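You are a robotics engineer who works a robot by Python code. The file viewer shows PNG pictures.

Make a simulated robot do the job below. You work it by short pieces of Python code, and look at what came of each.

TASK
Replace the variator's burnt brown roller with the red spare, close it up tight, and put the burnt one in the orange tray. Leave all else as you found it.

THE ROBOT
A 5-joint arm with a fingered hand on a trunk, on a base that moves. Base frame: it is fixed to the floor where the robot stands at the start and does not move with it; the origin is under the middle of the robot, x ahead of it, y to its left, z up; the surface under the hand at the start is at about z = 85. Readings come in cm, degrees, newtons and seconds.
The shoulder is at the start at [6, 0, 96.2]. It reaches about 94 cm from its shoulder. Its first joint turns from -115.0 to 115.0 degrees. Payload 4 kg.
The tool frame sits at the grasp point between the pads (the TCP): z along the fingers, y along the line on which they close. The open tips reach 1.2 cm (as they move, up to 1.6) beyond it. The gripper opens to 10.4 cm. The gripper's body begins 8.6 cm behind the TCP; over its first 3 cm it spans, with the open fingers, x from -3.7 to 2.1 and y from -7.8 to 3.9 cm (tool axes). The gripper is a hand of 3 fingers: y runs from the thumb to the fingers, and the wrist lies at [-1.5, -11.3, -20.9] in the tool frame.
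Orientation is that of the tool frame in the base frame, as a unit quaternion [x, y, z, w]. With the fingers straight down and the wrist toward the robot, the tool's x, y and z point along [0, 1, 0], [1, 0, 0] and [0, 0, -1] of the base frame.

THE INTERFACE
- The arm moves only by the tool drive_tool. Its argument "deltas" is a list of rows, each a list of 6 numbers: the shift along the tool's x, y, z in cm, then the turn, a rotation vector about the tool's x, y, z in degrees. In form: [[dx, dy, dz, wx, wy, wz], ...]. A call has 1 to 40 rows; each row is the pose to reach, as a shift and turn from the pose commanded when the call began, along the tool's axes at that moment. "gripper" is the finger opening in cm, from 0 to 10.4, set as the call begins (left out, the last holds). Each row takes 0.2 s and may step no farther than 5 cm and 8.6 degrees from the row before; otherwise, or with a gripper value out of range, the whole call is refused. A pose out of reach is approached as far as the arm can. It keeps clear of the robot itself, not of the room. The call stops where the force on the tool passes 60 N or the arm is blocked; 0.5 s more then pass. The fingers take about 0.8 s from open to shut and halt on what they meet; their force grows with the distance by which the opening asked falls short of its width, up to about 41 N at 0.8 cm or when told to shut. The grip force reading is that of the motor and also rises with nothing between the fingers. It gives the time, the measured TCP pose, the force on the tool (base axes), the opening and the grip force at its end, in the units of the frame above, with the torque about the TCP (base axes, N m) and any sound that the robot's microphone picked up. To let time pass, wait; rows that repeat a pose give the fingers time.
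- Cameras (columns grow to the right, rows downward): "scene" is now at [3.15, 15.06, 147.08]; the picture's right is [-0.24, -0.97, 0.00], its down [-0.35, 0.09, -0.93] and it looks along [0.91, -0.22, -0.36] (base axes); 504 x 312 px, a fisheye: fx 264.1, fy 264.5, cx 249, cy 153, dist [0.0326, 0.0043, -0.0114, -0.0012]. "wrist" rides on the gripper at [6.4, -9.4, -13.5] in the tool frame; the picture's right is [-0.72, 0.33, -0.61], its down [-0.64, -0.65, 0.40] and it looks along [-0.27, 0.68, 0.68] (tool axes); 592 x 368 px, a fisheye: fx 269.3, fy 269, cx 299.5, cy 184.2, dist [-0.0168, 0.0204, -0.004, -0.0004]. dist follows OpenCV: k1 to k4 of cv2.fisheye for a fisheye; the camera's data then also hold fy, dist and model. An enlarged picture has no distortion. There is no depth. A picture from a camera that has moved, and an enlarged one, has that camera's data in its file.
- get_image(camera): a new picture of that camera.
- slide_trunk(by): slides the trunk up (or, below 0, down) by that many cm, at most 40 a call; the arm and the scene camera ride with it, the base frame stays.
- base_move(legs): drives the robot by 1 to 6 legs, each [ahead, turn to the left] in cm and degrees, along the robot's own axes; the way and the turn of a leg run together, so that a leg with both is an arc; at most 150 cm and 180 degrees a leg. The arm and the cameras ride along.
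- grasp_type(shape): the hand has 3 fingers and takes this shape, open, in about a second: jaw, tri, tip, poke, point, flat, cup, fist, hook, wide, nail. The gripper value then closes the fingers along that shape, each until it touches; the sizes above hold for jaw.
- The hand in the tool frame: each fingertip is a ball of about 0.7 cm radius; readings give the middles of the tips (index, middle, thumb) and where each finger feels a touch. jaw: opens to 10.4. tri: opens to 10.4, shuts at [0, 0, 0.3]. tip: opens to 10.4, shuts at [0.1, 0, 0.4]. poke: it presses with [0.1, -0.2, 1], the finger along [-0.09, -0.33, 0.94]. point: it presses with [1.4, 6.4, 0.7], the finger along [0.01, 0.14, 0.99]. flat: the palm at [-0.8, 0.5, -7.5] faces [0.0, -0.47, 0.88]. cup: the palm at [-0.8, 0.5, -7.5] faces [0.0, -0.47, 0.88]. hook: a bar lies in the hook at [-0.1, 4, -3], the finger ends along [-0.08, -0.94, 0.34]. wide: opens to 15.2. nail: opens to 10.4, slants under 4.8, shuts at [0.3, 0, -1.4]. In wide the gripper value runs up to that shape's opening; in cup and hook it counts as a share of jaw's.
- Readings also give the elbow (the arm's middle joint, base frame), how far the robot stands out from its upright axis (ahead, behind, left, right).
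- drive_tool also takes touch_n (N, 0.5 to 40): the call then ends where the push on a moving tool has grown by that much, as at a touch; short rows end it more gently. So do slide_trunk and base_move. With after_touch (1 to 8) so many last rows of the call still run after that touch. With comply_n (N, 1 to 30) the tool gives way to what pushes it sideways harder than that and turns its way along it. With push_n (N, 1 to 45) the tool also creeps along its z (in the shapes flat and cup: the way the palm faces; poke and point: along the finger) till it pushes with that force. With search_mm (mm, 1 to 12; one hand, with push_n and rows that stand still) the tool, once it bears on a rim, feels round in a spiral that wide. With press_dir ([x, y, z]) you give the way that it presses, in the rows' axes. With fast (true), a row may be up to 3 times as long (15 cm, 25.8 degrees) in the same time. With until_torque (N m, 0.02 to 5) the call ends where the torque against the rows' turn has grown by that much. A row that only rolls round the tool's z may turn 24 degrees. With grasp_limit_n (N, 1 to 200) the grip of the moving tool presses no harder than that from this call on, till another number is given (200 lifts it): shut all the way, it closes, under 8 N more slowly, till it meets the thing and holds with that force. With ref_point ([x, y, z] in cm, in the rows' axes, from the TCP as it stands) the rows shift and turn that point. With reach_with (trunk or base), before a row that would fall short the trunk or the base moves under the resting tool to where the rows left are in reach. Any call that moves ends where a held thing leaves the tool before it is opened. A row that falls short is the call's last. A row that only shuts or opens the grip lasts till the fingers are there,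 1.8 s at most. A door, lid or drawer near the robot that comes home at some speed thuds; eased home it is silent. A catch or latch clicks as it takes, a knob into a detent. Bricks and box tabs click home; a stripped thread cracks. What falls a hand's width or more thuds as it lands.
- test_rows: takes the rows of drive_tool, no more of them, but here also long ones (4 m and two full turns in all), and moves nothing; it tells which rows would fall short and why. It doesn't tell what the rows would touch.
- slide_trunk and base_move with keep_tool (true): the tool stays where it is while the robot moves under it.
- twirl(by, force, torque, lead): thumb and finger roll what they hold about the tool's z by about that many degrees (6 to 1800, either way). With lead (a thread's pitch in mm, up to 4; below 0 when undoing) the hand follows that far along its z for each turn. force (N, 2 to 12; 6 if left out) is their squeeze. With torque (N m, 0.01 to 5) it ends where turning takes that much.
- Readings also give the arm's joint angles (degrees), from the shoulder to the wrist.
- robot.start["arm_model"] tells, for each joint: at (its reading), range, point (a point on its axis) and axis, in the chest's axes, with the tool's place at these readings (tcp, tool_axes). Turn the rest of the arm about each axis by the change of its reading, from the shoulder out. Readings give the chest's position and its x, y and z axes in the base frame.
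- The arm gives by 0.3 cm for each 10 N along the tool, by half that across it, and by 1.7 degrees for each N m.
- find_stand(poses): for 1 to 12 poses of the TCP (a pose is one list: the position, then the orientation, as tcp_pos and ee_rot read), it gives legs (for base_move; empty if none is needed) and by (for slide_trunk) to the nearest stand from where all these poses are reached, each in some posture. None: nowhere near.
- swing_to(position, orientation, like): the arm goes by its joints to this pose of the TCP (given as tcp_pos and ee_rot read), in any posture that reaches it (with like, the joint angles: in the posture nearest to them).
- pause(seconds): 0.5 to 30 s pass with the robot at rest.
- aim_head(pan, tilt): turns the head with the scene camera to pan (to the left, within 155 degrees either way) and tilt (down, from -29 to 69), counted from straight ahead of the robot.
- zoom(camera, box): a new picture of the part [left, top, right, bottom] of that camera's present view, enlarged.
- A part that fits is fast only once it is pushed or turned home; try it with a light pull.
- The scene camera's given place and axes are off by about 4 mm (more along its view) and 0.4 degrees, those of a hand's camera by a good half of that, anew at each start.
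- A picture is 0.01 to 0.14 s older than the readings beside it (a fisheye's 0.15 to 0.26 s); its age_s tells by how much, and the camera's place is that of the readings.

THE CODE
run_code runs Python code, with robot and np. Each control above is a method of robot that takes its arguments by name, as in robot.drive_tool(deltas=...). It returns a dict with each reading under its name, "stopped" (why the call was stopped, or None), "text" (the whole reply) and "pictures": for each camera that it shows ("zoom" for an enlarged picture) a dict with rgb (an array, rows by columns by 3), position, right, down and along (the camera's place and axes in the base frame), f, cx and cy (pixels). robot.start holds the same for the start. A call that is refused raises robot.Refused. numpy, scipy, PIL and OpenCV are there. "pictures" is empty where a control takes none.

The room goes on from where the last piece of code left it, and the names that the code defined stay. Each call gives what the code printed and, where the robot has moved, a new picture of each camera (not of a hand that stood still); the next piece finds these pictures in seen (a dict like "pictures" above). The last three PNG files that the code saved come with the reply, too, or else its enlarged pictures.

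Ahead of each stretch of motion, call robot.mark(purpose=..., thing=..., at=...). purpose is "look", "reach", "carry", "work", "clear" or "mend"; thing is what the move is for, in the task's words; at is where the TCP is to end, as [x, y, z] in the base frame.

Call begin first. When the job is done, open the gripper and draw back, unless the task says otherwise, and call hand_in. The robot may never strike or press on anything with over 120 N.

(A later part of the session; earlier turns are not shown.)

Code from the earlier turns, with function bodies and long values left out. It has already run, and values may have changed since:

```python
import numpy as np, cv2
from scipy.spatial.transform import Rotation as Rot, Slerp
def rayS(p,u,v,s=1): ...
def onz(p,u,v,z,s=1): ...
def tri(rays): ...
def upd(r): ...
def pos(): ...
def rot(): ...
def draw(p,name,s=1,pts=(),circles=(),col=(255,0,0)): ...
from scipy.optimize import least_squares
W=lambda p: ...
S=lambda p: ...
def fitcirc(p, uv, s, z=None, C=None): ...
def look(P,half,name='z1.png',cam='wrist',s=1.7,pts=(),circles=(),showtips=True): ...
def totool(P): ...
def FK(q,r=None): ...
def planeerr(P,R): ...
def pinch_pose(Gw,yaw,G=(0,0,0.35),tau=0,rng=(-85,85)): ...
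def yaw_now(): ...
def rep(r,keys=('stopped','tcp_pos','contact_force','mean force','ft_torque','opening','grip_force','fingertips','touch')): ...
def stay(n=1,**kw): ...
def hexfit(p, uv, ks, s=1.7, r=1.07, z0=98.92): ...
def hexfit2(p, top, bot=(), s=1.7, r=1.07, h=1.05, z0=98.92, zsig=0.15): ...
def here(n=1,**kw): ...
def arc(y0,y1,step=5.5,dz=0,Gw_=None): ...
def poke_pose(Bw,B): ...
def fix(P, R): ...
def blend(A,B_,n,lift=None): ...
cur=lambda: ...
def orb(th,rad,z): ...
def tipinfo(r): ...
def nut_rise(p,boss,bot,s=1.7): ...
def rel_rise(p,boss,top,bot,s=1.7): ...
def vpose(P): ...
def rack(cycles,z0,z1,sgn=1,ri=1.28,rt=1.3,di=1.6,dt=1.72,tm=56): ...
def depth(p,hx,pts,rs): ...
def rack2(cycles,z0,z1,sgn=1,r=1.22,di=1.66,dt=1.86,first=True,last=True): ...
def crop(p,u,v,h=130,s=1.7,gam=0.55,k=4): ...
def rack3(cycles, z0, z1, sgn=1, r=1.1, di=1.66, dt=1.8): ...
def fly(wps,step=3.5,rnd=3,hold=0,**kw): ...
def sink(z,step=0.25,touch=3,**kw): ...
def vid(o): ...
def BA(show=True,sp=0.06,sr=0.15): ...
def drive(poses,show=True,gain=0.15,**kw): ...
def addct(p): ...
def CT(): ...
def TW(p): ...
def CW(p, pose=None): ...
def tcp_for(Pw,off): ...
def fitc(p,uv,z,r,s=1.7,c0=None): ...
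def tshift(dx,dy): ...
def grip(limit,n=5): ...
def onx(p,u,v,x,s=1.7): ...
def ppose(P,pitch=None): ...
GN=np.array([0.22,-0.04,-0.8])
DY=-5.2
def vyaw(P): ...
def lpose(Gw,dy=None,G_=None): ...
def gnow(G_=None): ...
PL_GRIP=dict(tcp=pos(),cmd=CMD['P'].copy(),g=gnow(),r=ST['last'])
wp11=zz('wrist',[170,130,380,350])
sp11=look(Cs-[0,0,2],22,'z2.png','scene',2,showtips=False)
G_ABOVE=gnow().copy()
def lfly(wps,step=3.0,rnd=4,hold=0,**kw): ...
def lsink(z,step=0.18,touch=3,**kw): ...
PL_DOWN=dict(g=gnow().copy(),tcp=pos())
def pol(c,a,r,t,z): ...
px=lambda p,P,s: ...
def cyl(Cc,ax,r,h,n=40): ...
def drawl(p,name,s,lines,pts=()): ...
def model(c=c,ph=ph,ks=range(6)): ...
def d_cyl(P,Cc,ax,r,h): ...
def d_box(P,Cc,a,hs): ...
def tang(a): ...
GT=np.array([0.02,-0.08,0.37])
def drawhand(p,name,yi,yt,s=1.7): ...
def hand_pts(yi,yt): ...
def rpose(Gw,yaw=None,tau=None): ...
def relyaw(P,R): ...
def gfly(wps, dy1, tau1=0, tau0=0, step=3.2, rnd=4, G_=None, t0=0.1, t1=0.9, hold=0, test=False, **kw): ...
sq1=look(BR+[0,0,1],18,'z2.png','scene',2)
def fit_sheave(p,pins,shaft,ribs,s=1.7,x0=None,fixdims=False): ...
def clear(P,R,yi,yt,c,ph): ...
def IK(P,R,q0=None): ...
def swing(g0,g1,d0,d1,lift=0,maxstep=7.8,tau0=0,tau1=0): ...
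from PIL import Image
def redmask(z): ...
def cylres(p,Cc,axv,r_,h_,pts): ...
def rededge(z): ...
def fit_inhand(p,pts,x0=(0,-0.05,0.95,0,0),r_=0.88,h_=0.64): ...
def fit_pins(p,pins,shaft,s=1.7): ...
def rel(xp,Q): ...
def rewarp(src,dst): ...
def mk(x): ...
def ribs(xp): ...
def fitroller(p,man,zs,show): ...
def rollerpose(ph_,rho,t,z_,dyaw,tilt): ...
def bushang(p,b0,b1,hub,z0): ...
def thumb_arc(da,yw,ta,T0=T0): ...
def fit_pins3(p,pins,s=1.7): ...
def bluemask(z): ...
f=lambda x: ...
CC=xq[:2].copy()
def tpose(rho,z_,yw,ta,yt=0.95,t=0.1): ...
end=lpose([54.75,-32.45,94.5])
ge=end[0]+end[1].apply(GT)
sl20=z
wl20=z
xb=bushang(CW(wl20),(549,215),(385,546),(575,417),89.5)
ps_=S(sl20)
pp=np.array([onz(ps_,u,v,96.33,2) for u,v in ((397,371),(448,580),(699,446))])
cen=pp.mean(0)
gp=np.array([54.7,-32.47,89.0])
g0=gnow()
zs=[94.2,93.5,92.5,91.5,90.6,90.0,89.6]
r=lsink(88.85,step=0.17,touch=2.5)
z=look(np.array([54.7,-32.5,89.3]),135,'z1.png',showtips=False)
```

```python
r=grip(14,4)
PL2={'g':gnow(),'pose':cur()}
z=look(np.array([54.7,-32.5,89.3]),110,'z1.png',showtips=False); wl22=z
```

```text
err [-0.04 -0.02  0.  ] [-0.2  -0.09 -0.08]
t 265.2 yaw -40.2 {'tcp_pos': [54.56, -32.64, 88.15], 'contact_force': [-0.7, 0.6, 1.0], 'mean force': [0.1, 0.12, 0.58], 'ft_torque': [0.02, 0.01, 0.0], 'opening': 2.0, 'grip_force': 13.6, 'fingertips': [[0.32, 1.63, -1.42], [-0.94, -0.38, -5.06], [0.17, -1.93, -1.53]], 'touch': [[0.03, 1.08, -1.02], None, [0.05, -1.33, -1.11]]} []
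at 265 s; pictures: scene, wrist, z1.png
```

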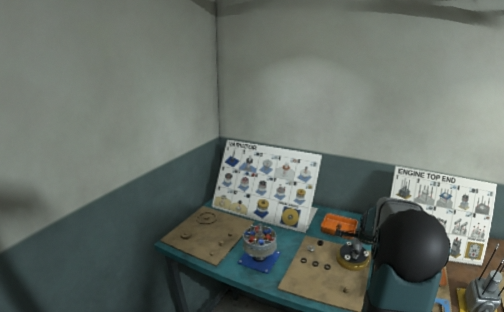

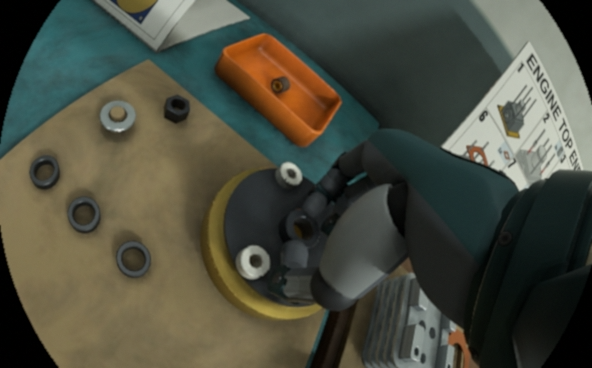

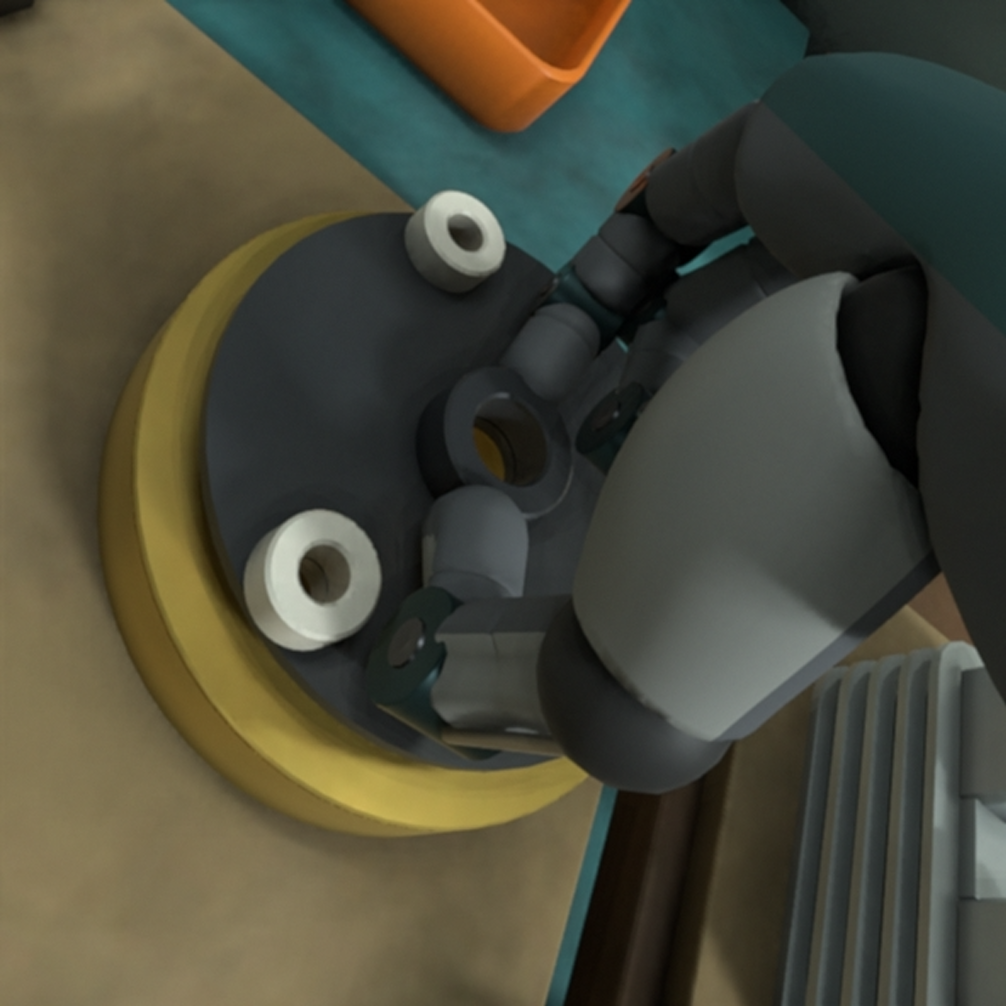

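```python
g0=gnow()
robot.mark(purpose='carry',thing='ramp plate',at=[float(v) for v in lpose([65.52,-3.25,95.8])[0]])
r=lfly([g0+[0,0,5.5],[59.5,-20,102.2],[65.2,-4.4,102.2],[65.5,-3.25,101.3]],step=2.6,rnd=5,hold=2)
z=look(np.array([65.55,-3.25,99.5]),135,'z1.png',showtips=False); wl23=z
z=look(np.array([65.55,-3.25,98]),14,'z2.png',cam='scene',s=2,showtips=False); sl23=z
```

```text
err [ 0.01 -0.11 -0.05] [-0.43 -0.01 -0.06]
t 270.2 yaw -9.7 {'tcp_pos': [65.52, -3.53, 100.44], 'contact_force': [0.2, 0.1, -2.0], 'mean force': [-0.15, 0.2, -1.26], 'ft_torque': [0.04, -0.01, -0.01], 'opening': 1.72, 'grip_force': 14.5, 'fingertips': [[0.34, 1.6, -1.3], [-0.89, -0.28, -5.92], [0.29, -1.82, -1.4]], 'touch': [[0.01, 1.06, -1.01], None, [0.15, -1.3, -1.06]]} []
at 270 s; pictures: scene, wrist, z1.png, z2.png
```

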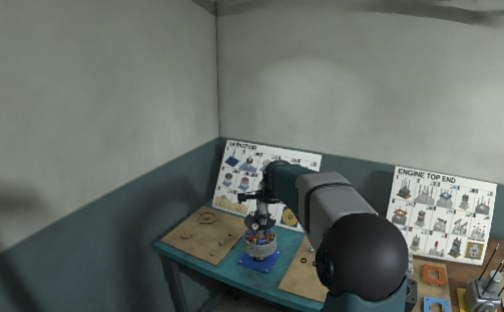

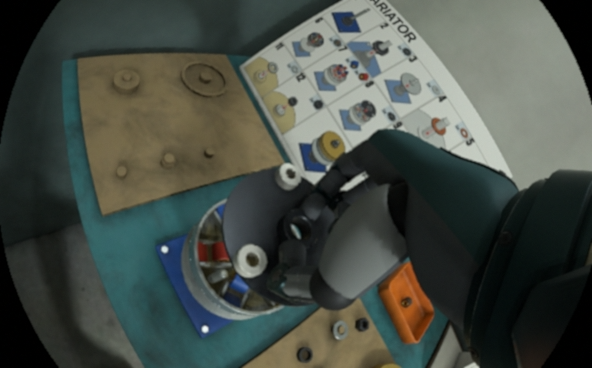

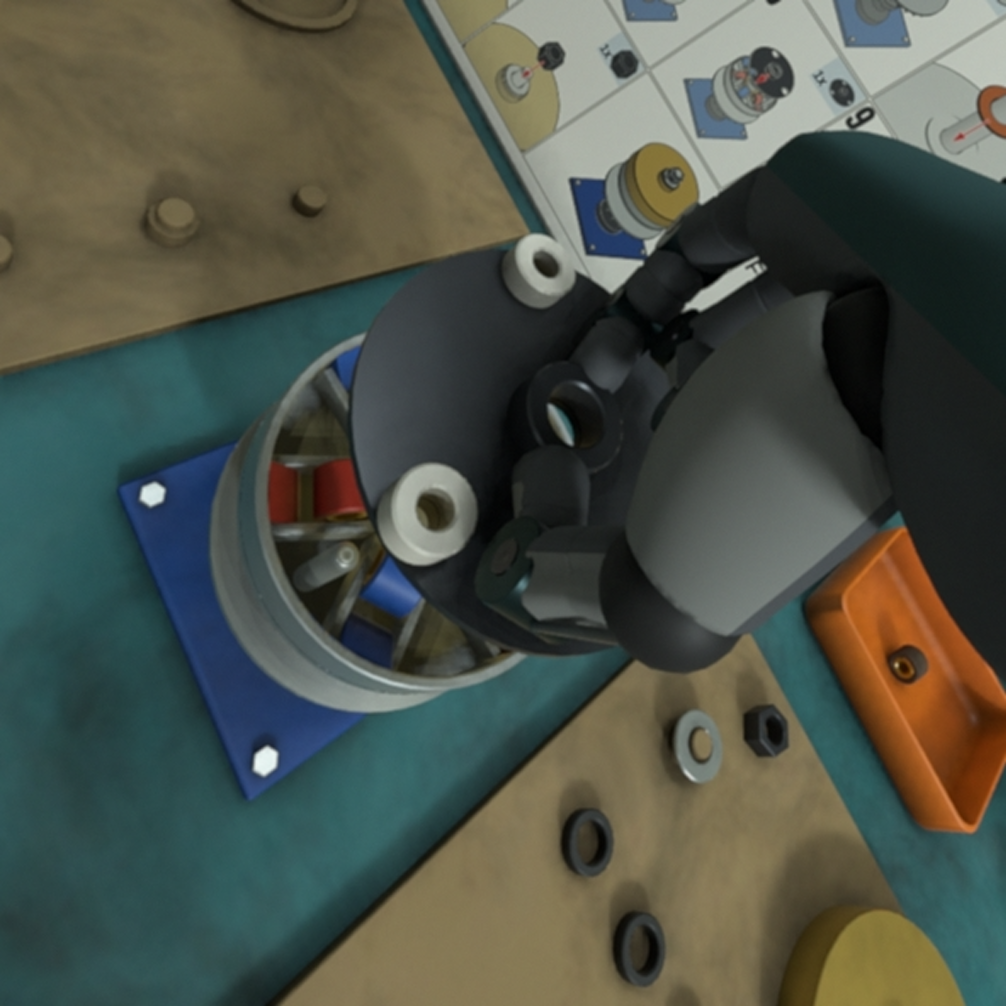

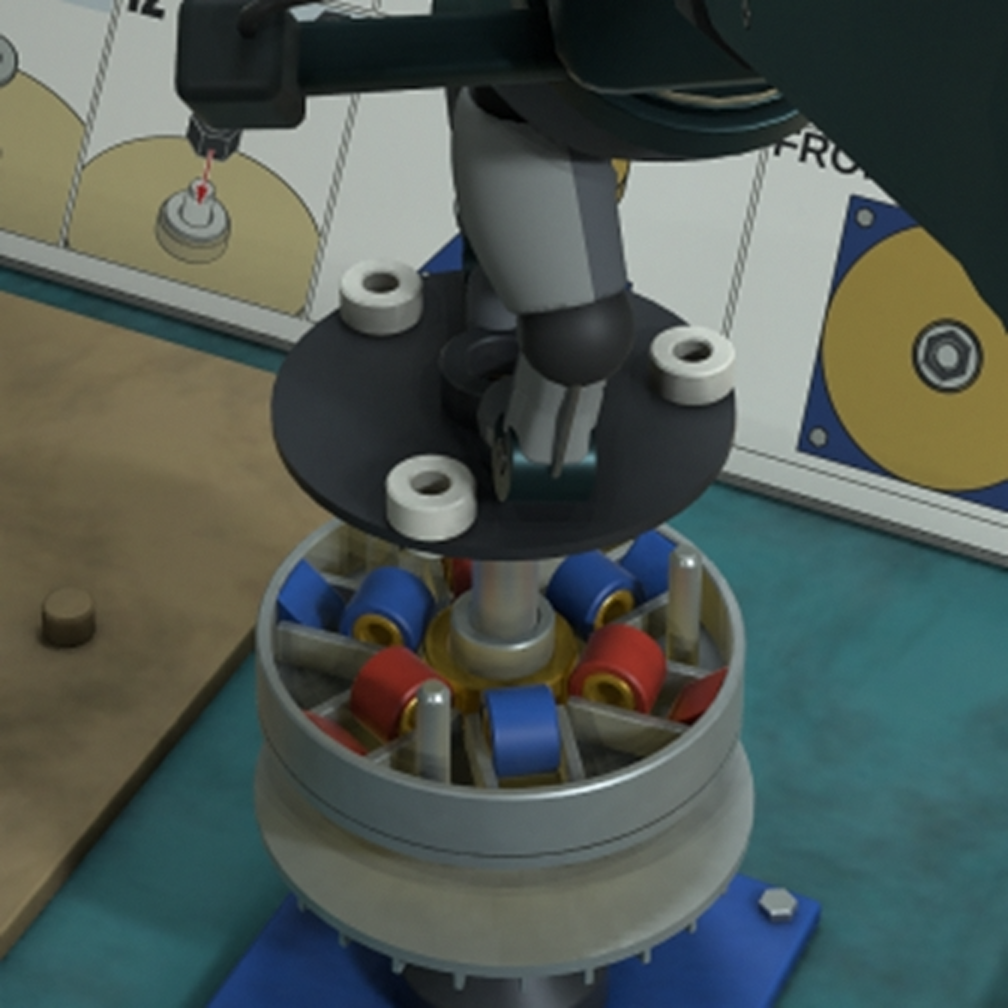

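```python
def platefit(wp,sp,wb,whub,sb,wpin,spin):
    pw=W(wp); psn=S(sp)
    xw=bushang(pw,wb[0],wb[1],whub,gnow()[2]+0.5)
    print('wrist pin1',onz(pw,*wpin,96.37,1.7),'bush1',pol(xw[:2],xw[2]+120,3.98,0,xw[3]))
    B=np.array([onz(psn,u,v,xw[3],2) for u,v in sb]); cen=B.mean(0)
    print('scene bushes',B,cen,[round((np.degrees(np.arctan2(*(q-cen)[1::-1]))-120*k)%360,1) for k,q in enumerate(B)],np.linalg.norm(B-cen,axis=1))
    print('scene pins',[onz(psn,u,v,96.33,2) for u,v in spin])
    return xw,B
xw,B=platefit(wl23,sl23,[(546,263),(435,511)],(578,413),[(380,281),(431,481),(692,349)],(347,553),[(433,689),(685,553)])
print(gnow(),pos()+rot().apply(GN))
xc=bushang(CW(wl23),(546,263),(435,511),(578,413),101.8); print(onz(CW(wl23),347,553,96.37,1.7),pol(xc[:2],xc[2]+120,3.98,0,xc[3]))
```

```text
[ 65.26  -2.89  24.08 101.77] [ 0.7 -1.1  0.7 -0.1 -1.5  1. ]
wrist pin1 [62.45 -0.75 96.37] bush1 [ 62.04  -0.56 101.77]
scene bushes [[ 68.72  -1.27 101.77]
 [ 61.85  -0.57 101.77]
 [ 64.82  -6.91 101.77]] [ 65.13  -2.92 101.77] [np.float64(24.6), np.float64(24.4), np.float64(25.5)] [3.95 4.03 4.  ]
scene pins [array([62.38, -0.79, 96.33]), array([65.27, -7.09, 96.33])]
[ 65.5   -3.27 101.29] [ 65.5   -3.35 101.25]
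[ 65.44  -2.96  24.22 101.84] [ 0.9 -1.1  0.8  0.  -1.7  1. ]
[62.59 -0.83 96.37] [ 62.21  -0.63 101.84]
at 270 s; pictures: none, as the robot has not moved
```

```python
draw(sp11,'z1.png',2)
A=rewarp(TW(wp11),TW(wl23)) if False else None
```

```text
at 270 s; pictures: z1.png
```

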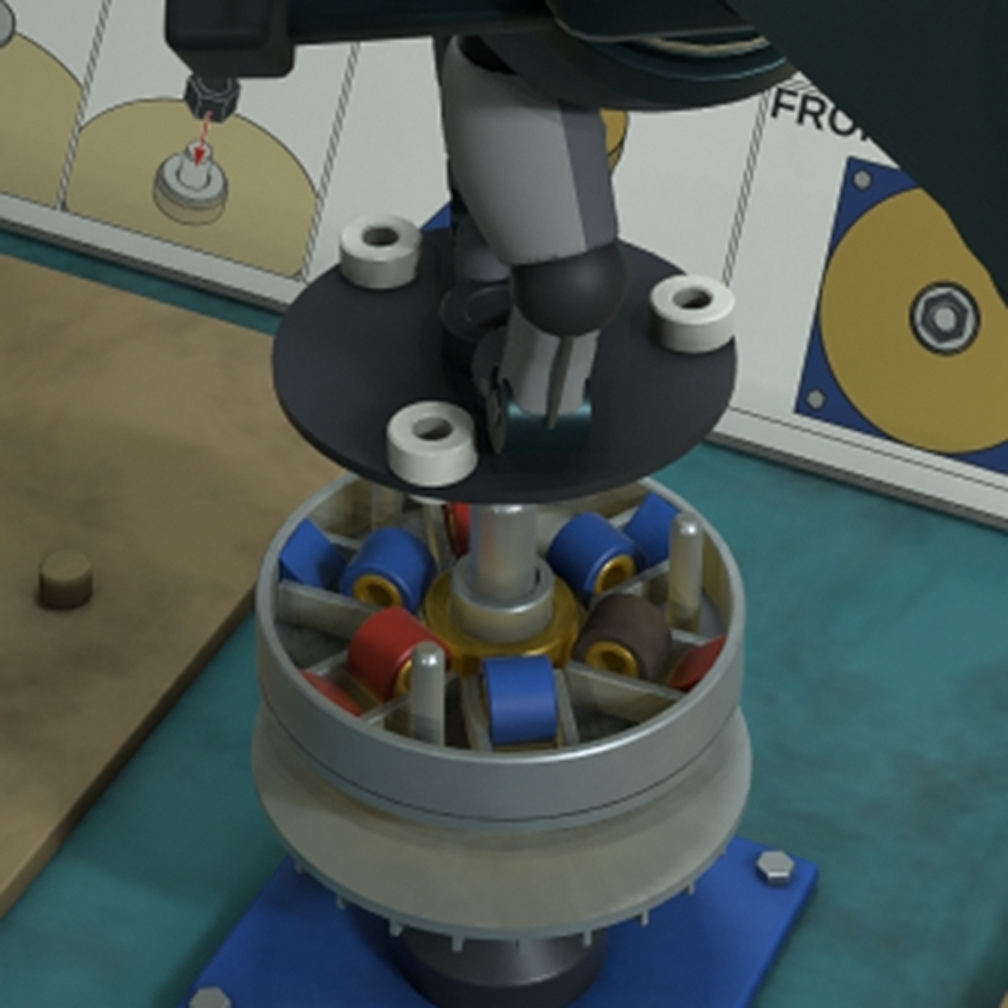

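```python
def t2(pw,psn,a,b): return tri([rayS(pw,*a,1.7),rayS(psn,*b,2)])
for nm,pw,psn,L in (('now',CW(wl23),S(sl23),[((546,263),(380,281)),((435,511),(431,481)),((347,553),(433,689))]),('nowW',W(wl23),S(sl23),[((546,263),(380,281)),((435,511),(431,481)),((347,553),(433,689))]),
                    ('then',W(wp11),S(sp11),[((607,192),(380,235)),((469,519),(433,428)),((331,577),(428,649))])):
    print(nm,[t2(pw,psn,a,b) for a,b in L])
for nm,psn,sb,zz_ in (('now',S(sl23),[(380,281),(431,481),(692,349)],101.8),('then',S(sp11),[(380,235),(433,428),(693,298)],102.03)):
    B=np.array([onz(psn,u,v,zz_,2) for u,v in sb]); print(nm,B,B.mean(0))
# plate plane in the tool frame
def platepose(p,b0,b1,hub,edge):
    def mkp(x):
        Rr=Rot.from_rotvec([x[4],x[5],0]); return lambda a,r,z_: x[:3]+Rr.apply([r*np.cos(np.radians(a+x[3]*50)),r*np.sin(np.radians(a+x[3]*50)),z_])
    def f(x):
        F=mkp(x); res=[px(p,F(0,3.98,0),1.7)-b0,px(p,F(120,3.98,0),1.7)-b1,px(p,F(0,0,0.21),1.7)-hub]
        E=np.array([px(p,F(a,x[6],-0.72),1.7) for a in np.arange(0,360,1.0)]).astype(np.float32)
        res.append([cv2.pointPolygonTest(E,(float(u),float(v)),True) for u,v in edge])
        return np.concatenate(res)
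    x0=np.r_[onz(p,*hub,101.9,1.7),24/50,0,0,4.75]
    o=least_squares(f,x0,jac=lambda x:np.array([(f(x+e*0.003)-f(x-e*0.003))/0.006 for e in np.eye(7)]).T); x=o.x
    print(x[:3],x[3]*50,np.degrees(x[4:6]),x[6],np.abs(o.fun).max().round(1))
platepose(CW(wl23),(546,263),(435,511),(578,413),[(480,250),(420,272),(378,315),(356,370),(353,430),(362,490),(410,585),(470,632),(550,656),(600,651)])
platepose(W(wp11),(607,192),(469,519),(652,390),[(530,173),(450,196),(390,252),(360,330),(353,410),(368,500),(430,610),(520,685),(620,714),(690,708)])
```

```text
now [(array([ 69.62,  -1.54, 101.18]), [0.05, 0.05]), (array([ 62.38,  -0.75, 101.38]), [0.04, 0.04]), (array([62.69, -0.89, 96.07]), [0.02, 0.02])]
nowW [(array([ 69.12,  -1.37, 101.5 ]), [0.0, 0.0]), (array([ 62.13,  -0.63, 101.56]), [0.01, 0.01]), (array([62.49, -0.8 , 96.23]), [0.02, 0.02])]
then [(array([ 69.51,  -1.65, 101.5 ]), [0.13, 0.13]), (array([ 62.41,  -0.93, 101.73]), [0.12, 0.12]), (array([62.65, -0.91, 96.18]), [0.09, 0.09])]
now [[ 68.68  -1.26 101.8 ]
 [ 61.82  -0.56 101.8 ]
 [ 64.78  -6.9  101.8 ]] [ 65.09  -2.91 101.8 ]
then [[ 68.63  -1.31 102.03]
 [ 61.96  -0.7  102.03]
 [ 64.89  -7.01 102.03]] [ 65.16  -3.01 102.03]
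[ 65.54  -3.07 101.67] 24.26375754638062 [-2.62 -1.37] 4.795640783562399 4.2
[ 65.6   -3.32 101.96] 24.562114766936105 [-3.13  0.02] 4.84052350997414 2.8
at 270 s; pictures: none, as the robot has not moved
```

```python
gx,gy=65.66,-3.34
zs=[101.0,100.6,100.2,99.9,99.6,99.3,99.0,98.7,98.4,98.15,97.95,97.85,97.85,97.85]
r=drive([lpose([gx,gy,z_]) for z_ in zs],touch_n=2.5)
print(gnow())
z=look(np.array([65.55,-3.25,97.5]),110,'z1.png',showtips=False); wl24=z
z=look(np.array([65.55,-3.25,97]),14,'z2.png',cam='scene',s=2,showtips=False); sl24=z
```

```text
cmd [65.67 -3.51 99.  ]
t 271.9 yaw -9.8 {'stopped': "stopped in row 6: the force on the tool changed by as much as was asked; the commanded pose now lies on the row's line, as far along as the tool got", 'tcp_pos': [65.47, -3.63, 99.0], 'contact_force': [0.6, 0.4, -1.0], 'ft_torque': [-0.02, 0.0, -0.03], 'opening': 1.72, 'grip_force': 14.5, 'fingertips': [[0.34, 1.6, -1.3], [-0.89, -0.28, -5.92], [0.29, -1.82, -1.4]], 'touch': [[0.1, 1.1, -1.02], None, [0.09, -1.29, -0.99]]} []
[65.66 -3.34 99.81]
at 272 s; pictures: scene, wrist, z1.png, z2.png
```

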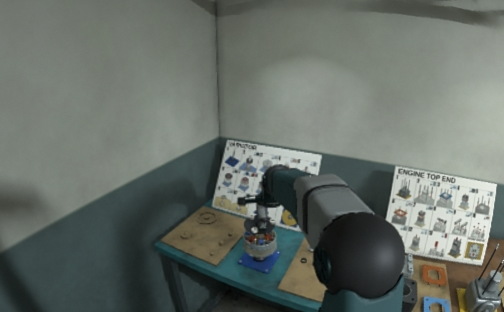

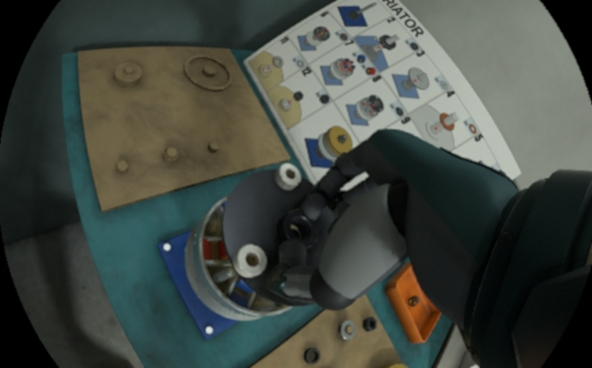

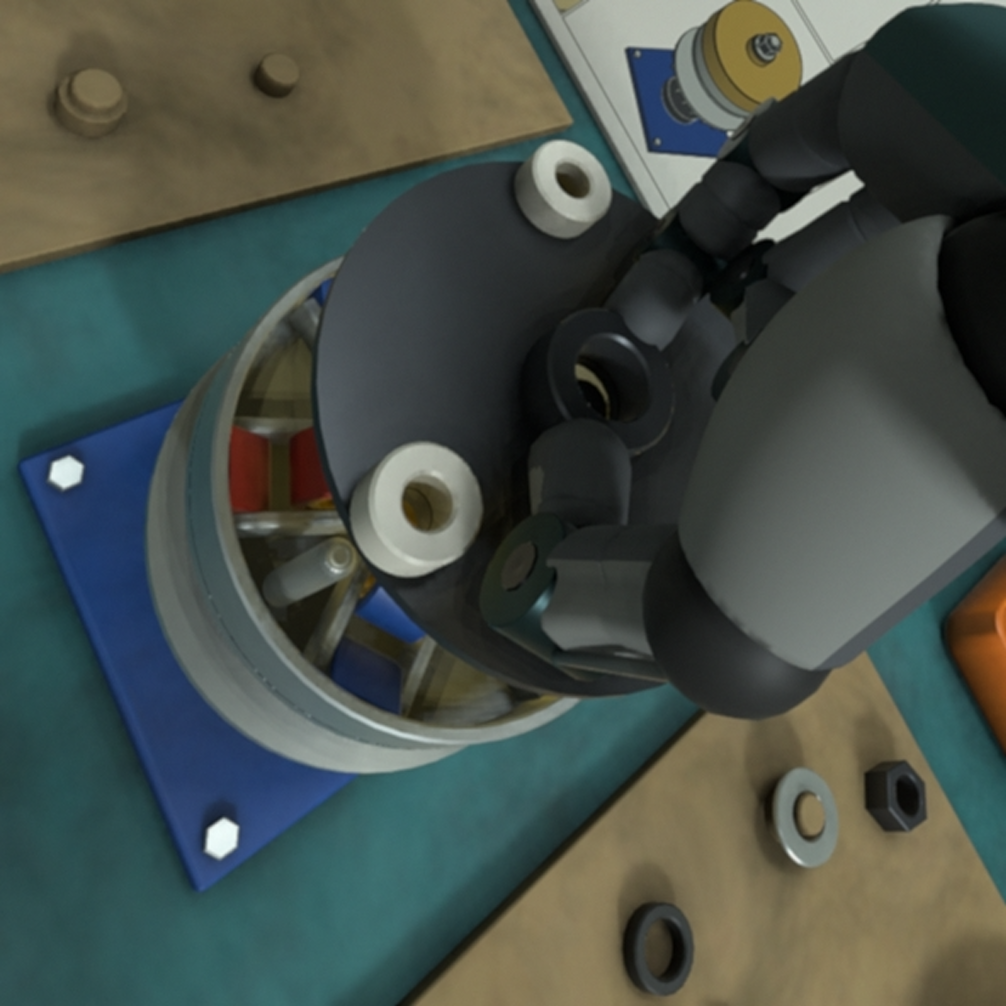

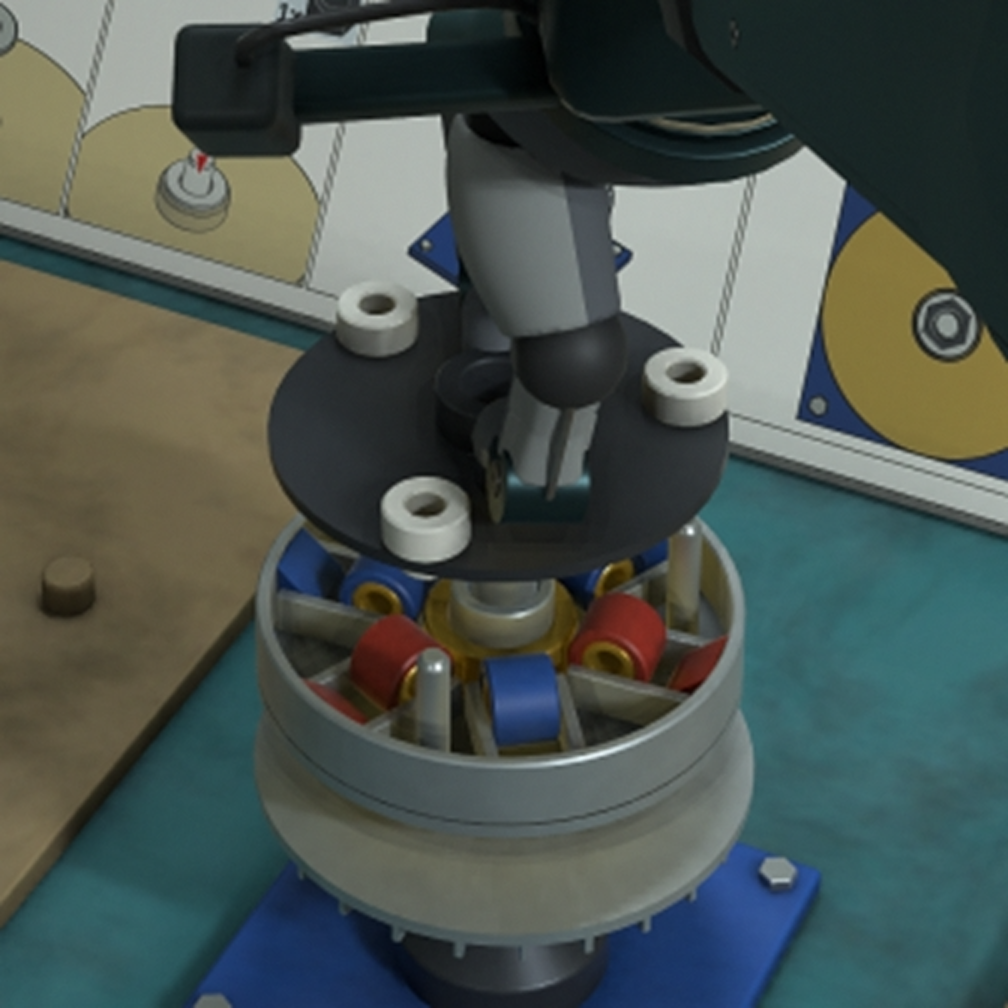

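```python
z=look(np.array([65.55,-3.25,99.9]),28,None); wl24b=z
Image.fromarray(cv2.resize(np.clip(255*(z['rgb']/255.)**0.6*1.2,0,255).astype(np.uint8),None,fx=1.7,fy=1.7,interpolation=cv2.INTER_CUBIC)).save('z1.png')
xc=bushang(CW(wl24),(573,180),(428,502),(615,377),100.3); print(onz(CW(wl24),340,555,96.37,1.7),pol(xc[:2],xc[2]+120,3.98,0,xc[3]))
psn=S(sl24)
for zz_ in (100.1,100.35):
    B=np.array([onz(psn,u,v,zz_,2) for u,v in [(377,303),(426,503),(685,372)]]); print(zz_,B.mean(0))
print(px(psn,np.array([65.57,-3.22,99.17]),2))
```

```text
[ 65.71  -3.12  23.94 100.18] [ 1.7 -1.   0.9  0.5 -2.7  0.3]
[62.57 -0.95 96.37] [ 62.49  -0.77 100.18]
100.1 [ 65.63  -2.98 100.1 ]
100.35 [ 65.3   -2.88 100.35]
[507.54 427.61]
at 272 s; pictures: z1.png
```

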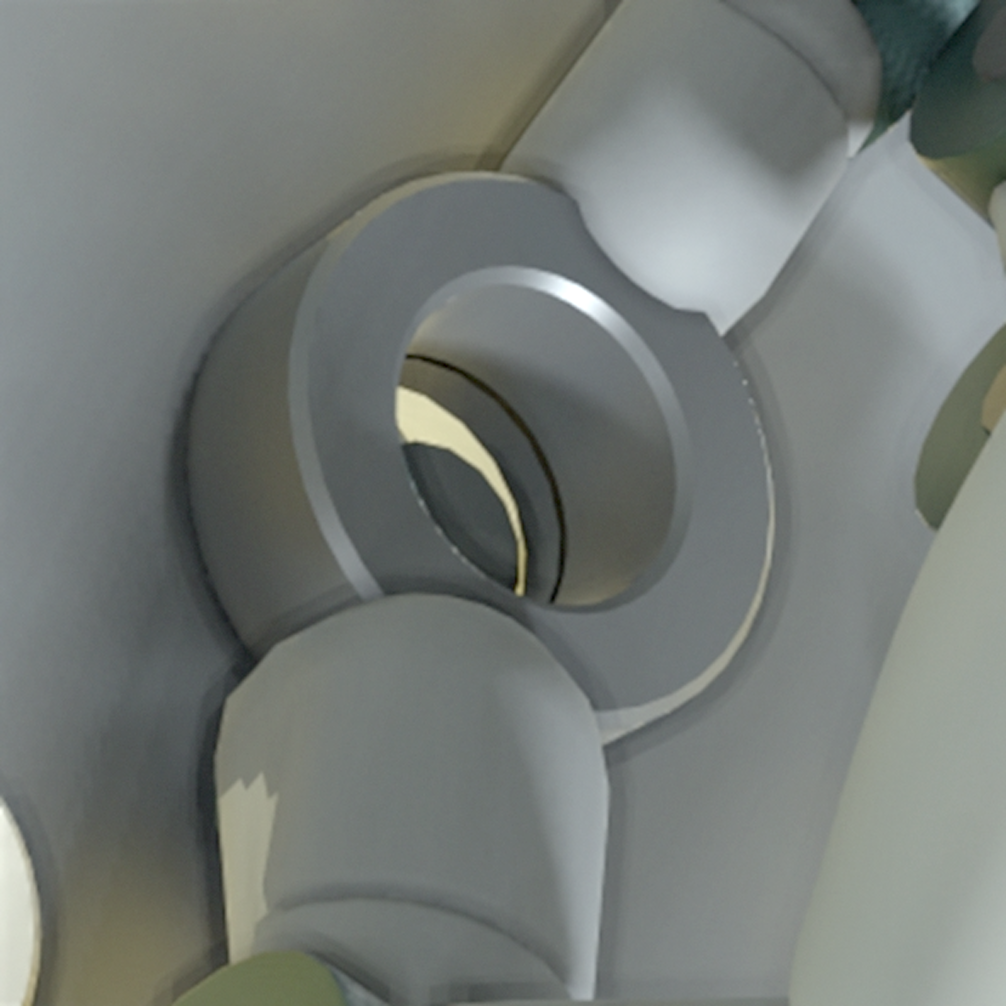

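```python
p=CW(wl24b)
def circ(p,pts,z_,r_=None):
    Q=np.array([onz(p,u,v,z_,1.7)[:2] for u,v in pts])
    if r_ is None: o=least_squares(lambda x:np.linalg.norm(Q-x[:2],axis=1)-x[2],[65.6,-3.2,0.7])
    else: o=least_squares(lambda x:np.linalg.norm(Q-x[:2],axis=1)-r_,[65.6,-3.2])
    return o.x,np.abs(o.fun).max().round(3)
top=[(398,380),(412,325),(455,278),(510,263),(570,278),(630,322),(675,395),(692,470),(683,545),(645,597),(585,614),(520,597),(460,555),(415,485)]
print('bore top',circ(p,top,100.42))
bb=[(398,387),(430,397),(465,425),(495,465),(517,510),(526,555),(524,595)]; sh=[(405,445),(440,447),(470,462),(497,495),(512,535),(517,570),(515,590)]
for r_ in (None,0.72,0.76): print('bore bottom',r_,circ(p,bb,99.17,r_))
for r_ in (None,0.53,0.6): print('shaft',r_,circ(p,sh,99.15,r_))
```

```text
bore top (array([65.72, -3.16,  0.81]), np.float64(0.013))
bore bottom None (array([65.67, -3.17,  0.75]), np.float64(0.01))
bore bottom 0.72 (array([65.69, -3.19]), np.float64(0.012))
bore bottom 0.76 (array([65.65, -3.16]), np.float64(0.011))
shaft None (array([65.74, -3.39,  0.48]), np.float64(0.012))
shaft 0.53 (array([65.69, -3.36]), np.float64(0.027))
shaft 0.6 (array([65.61, -3.31]), np.float64(0.048))
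at 272 s; pictures: none, as the robot has not moved
```

```python
gx,gy=65.67,-3.51
ps=[lpose([65.665,-3.43,99.93]),lpose([gx,gy,99.9])]+[lpose([gx,gy,z_]) for z_ in [99.7,99.45,99.15,98.85,98.55,98.25,98.0,97.85,97.85,97.85]]
r=drive(ps,touch_n=3)
print(gnow())
z=look(np.array([65.55,-3.25,97.5]),110,'z1.png',showtips=False); wl25=z
z=look(np.array([65.55,-3.25,97]),14,'z2.png',cam='scene',s=2,showtips=False); sl25=z
z=look(np.array([65.55,-3.25,98.6]),30,None); wl25b=z
Image.fromarray(cv2.resize(np.clip(255*(z['rgb']/255.)**0.6*1.2,0,255).astype(np.uint8),None,fx=1.7,fy=1.7,interpolation=cv2.INTER_CUBIC)).save('z3.png')
```

```text
err [-0.12  0.04 -0.04] [ 0.14 -0.14 -0.11]
t 274.5 yaw -9.8 {'tcp_pos': [65.56, -3.64, 97.0], 'contact_force': [0.1, -0.2, -2.0], 'mean force': [0.01, 0.37, -2.08], 'ft_torque': [-0.02, -0.03, -0.02], 'opening': 1.72, 'grip_force': 13.7, 'fingertips': [[0.34, 1.6, -1.3], [-0.89, -0.28, -5.92], [0.29, -1.82, -1.4]], 'touch': [[-0.03, 1.09, -0.97], None, [0.06, -1.3, -1.15]]} []
[65.65 -3.5  97.84]
at 275 s; pictures: scene, wrist, z1.png, z2.png, z3.png
```

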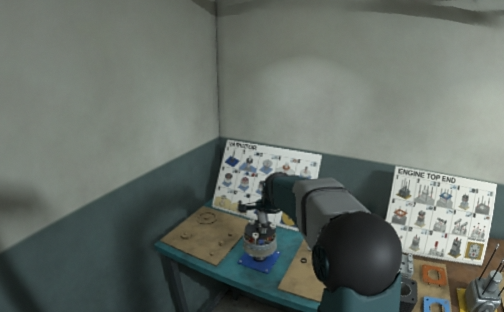

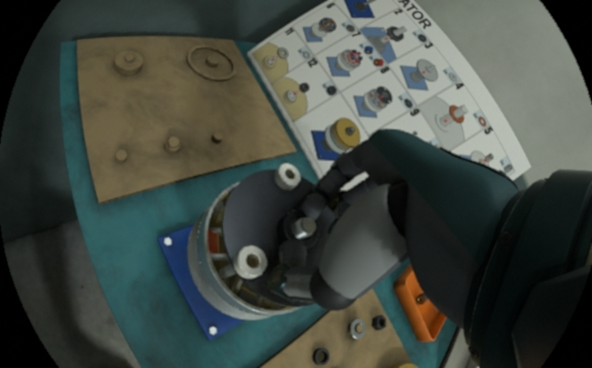

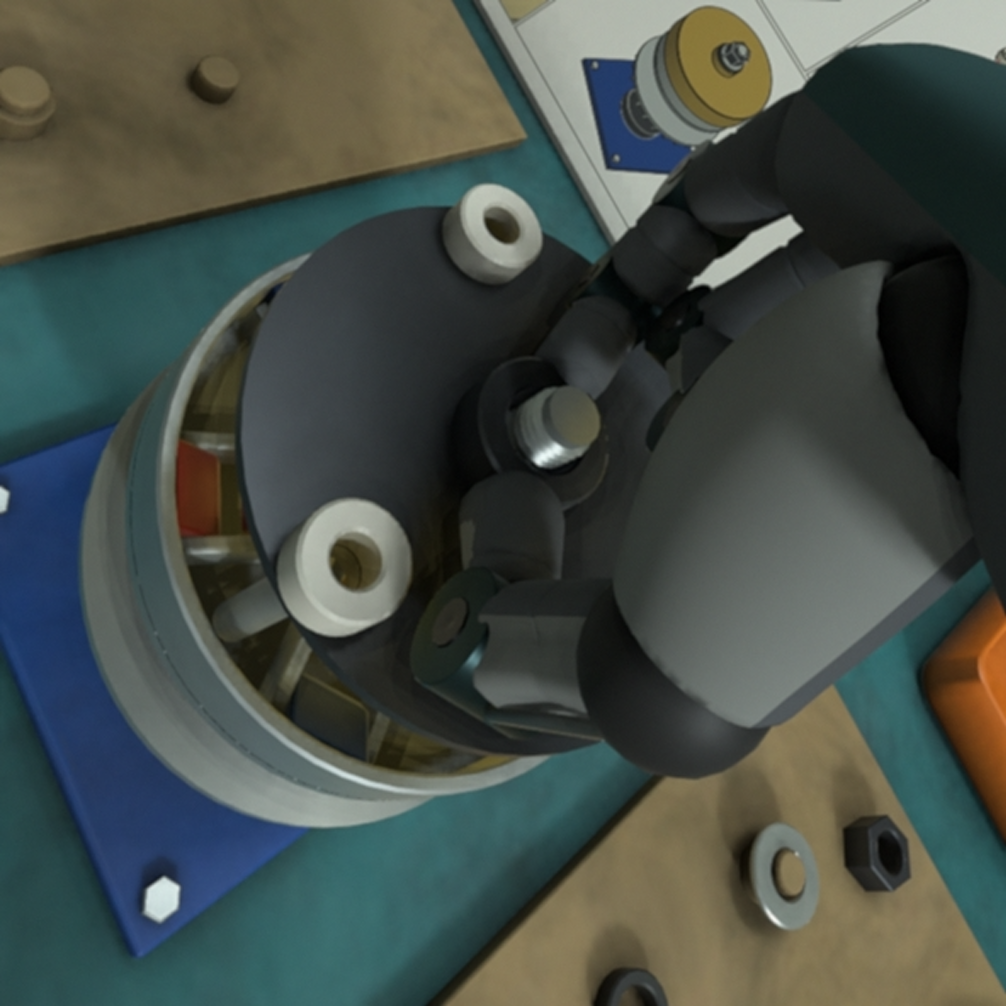

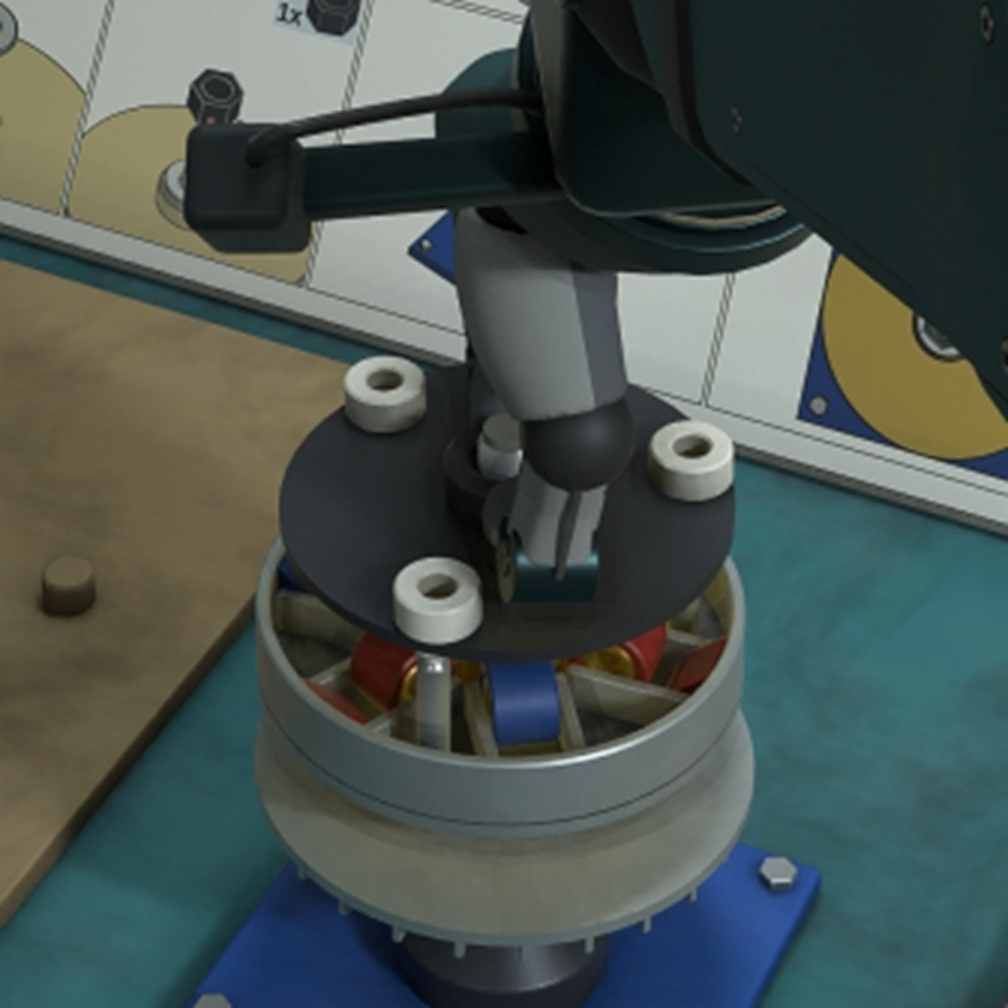

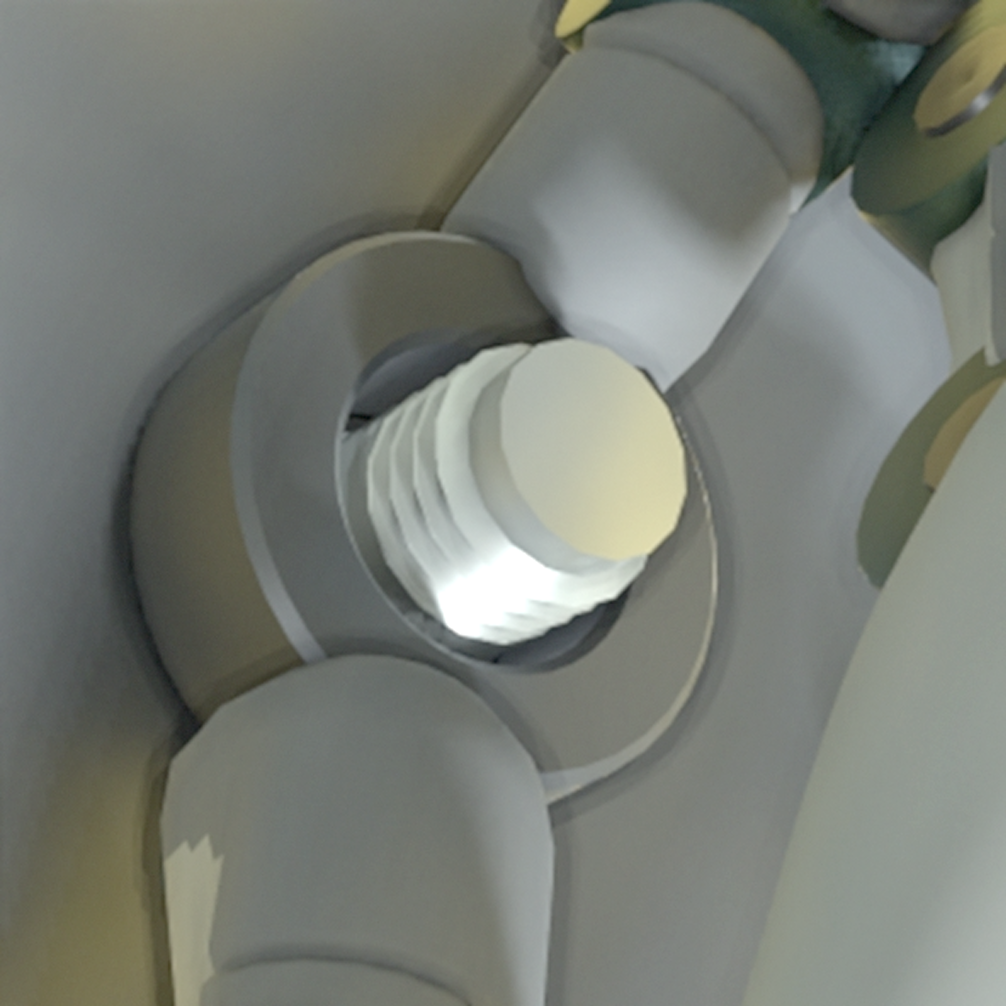

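```python
gx,gy=65.66,-3.46
ps=[lpose([gx,gy,z_]) for z_ in [97.7,97.55,97.4,97.25,97.1,96.95,96.85,96.85,96.85]]
r=drive(ps,touch_n=2.5)
print(gnow())
z=look(np.array([65.55,-3.25,96.8]),110,'z1.png',showtips=False); wl26=z
z=look(np.array([65.55,-3.25,97]),14,'z2.png',cam='scene',s=2,showtips=False); sl26=z
```

```text
err [-0.15 -0.04  0.24] [ 0.13 -0.14 -0.07]
t 276.5 yaw -9.8 {'tcp_pos': [65.52, -3.67, 96.28], 'contact_force': [-1.6, 1.8, -2.3], 'mean force': [-0.05, 2.07, -1.83], 'ft_torque': [-0.01, -0.02, 0.04], 'opening': 1.72, 'grip_force': 14.5, 'fingertips': [[0.34, 1.6, -1.3], [-0.89, -0.28, -5.92], [0.33, -1.83, -1.41]], 'touch': [[0.12, 1.1, -1.08], None, [0.12, -1.28, -1.05]]} []
[65.64 -3.47 96.89]
at 277 s; pictures: scene, wrist, z1.png, z2.png
```

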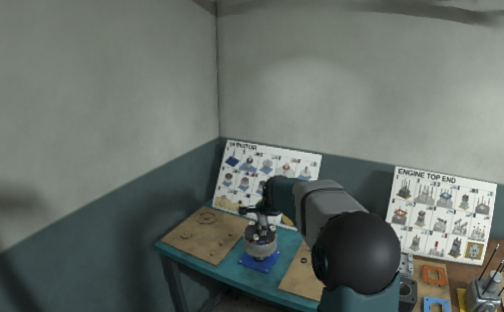

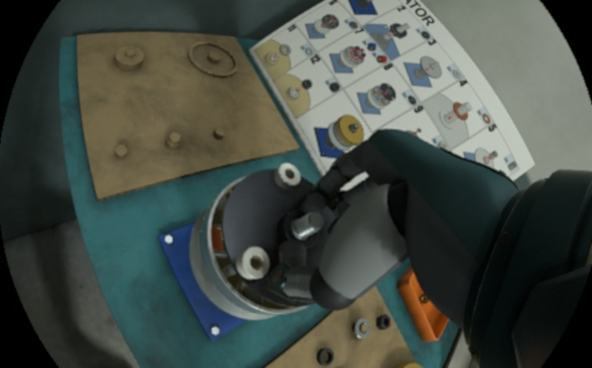

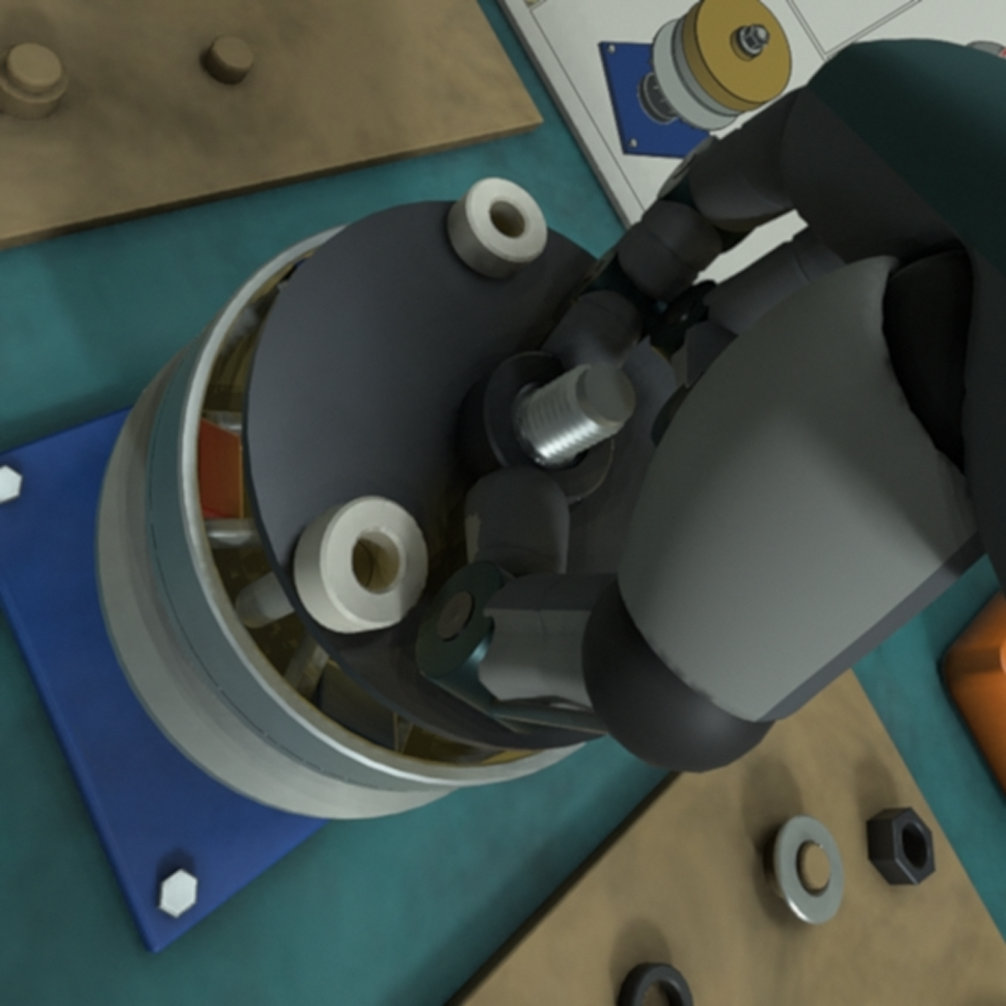

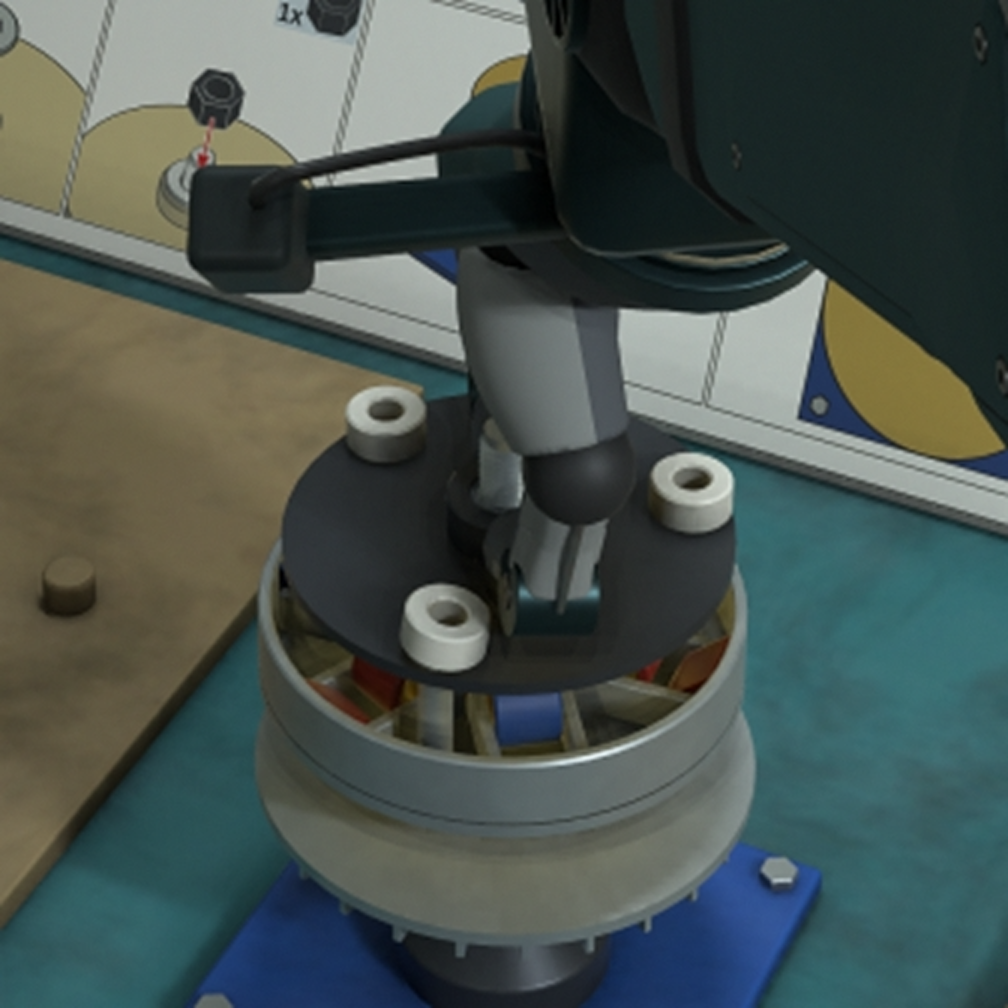

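```python
z=look(pol([65.6,-3.25],144.4,3.98,0,96.9),30,None); wl26b=z
Image.fromarray(cv2.resize(np.clip(255*(z['rgb']/255.)**0.8,0,255).astype(np.uint8),None,fx=1.7,fy=1.7,interpolation=cv2.INTER_CUBIC)).save('z1.png')
z=look(pol([65.6,-3.25],24.4,3.98,0,96.9),24,None); wl26c=z
Image.fromarray(cv2.resize(np.clip(255*(z['rgb']/255.)**0.8,0,255).astype(np.uint8),None,fx=1.7,fy=1.7,interpolation=cv2.INTER_CUBIC)).save('z2.png')
A=rewarp(TW(wl26),TW(wl26))
im=np.concatenate([cv2.resize(sl25['rgb'][160:360,130:390],None,fx=4,fy=4,interpolation=cv2.INTER_CUBIC)[:700],cv2.resize(sl26['rgb'][176:376,130:390],None,fx=4,fy=4,interpolation=cv2.INTER_CUBIC)[:750]],0)
Image.fromarray(im).save('z3.png')
```

```text
at 277 s; pictures: z1.png, z2.png, z3.png
```

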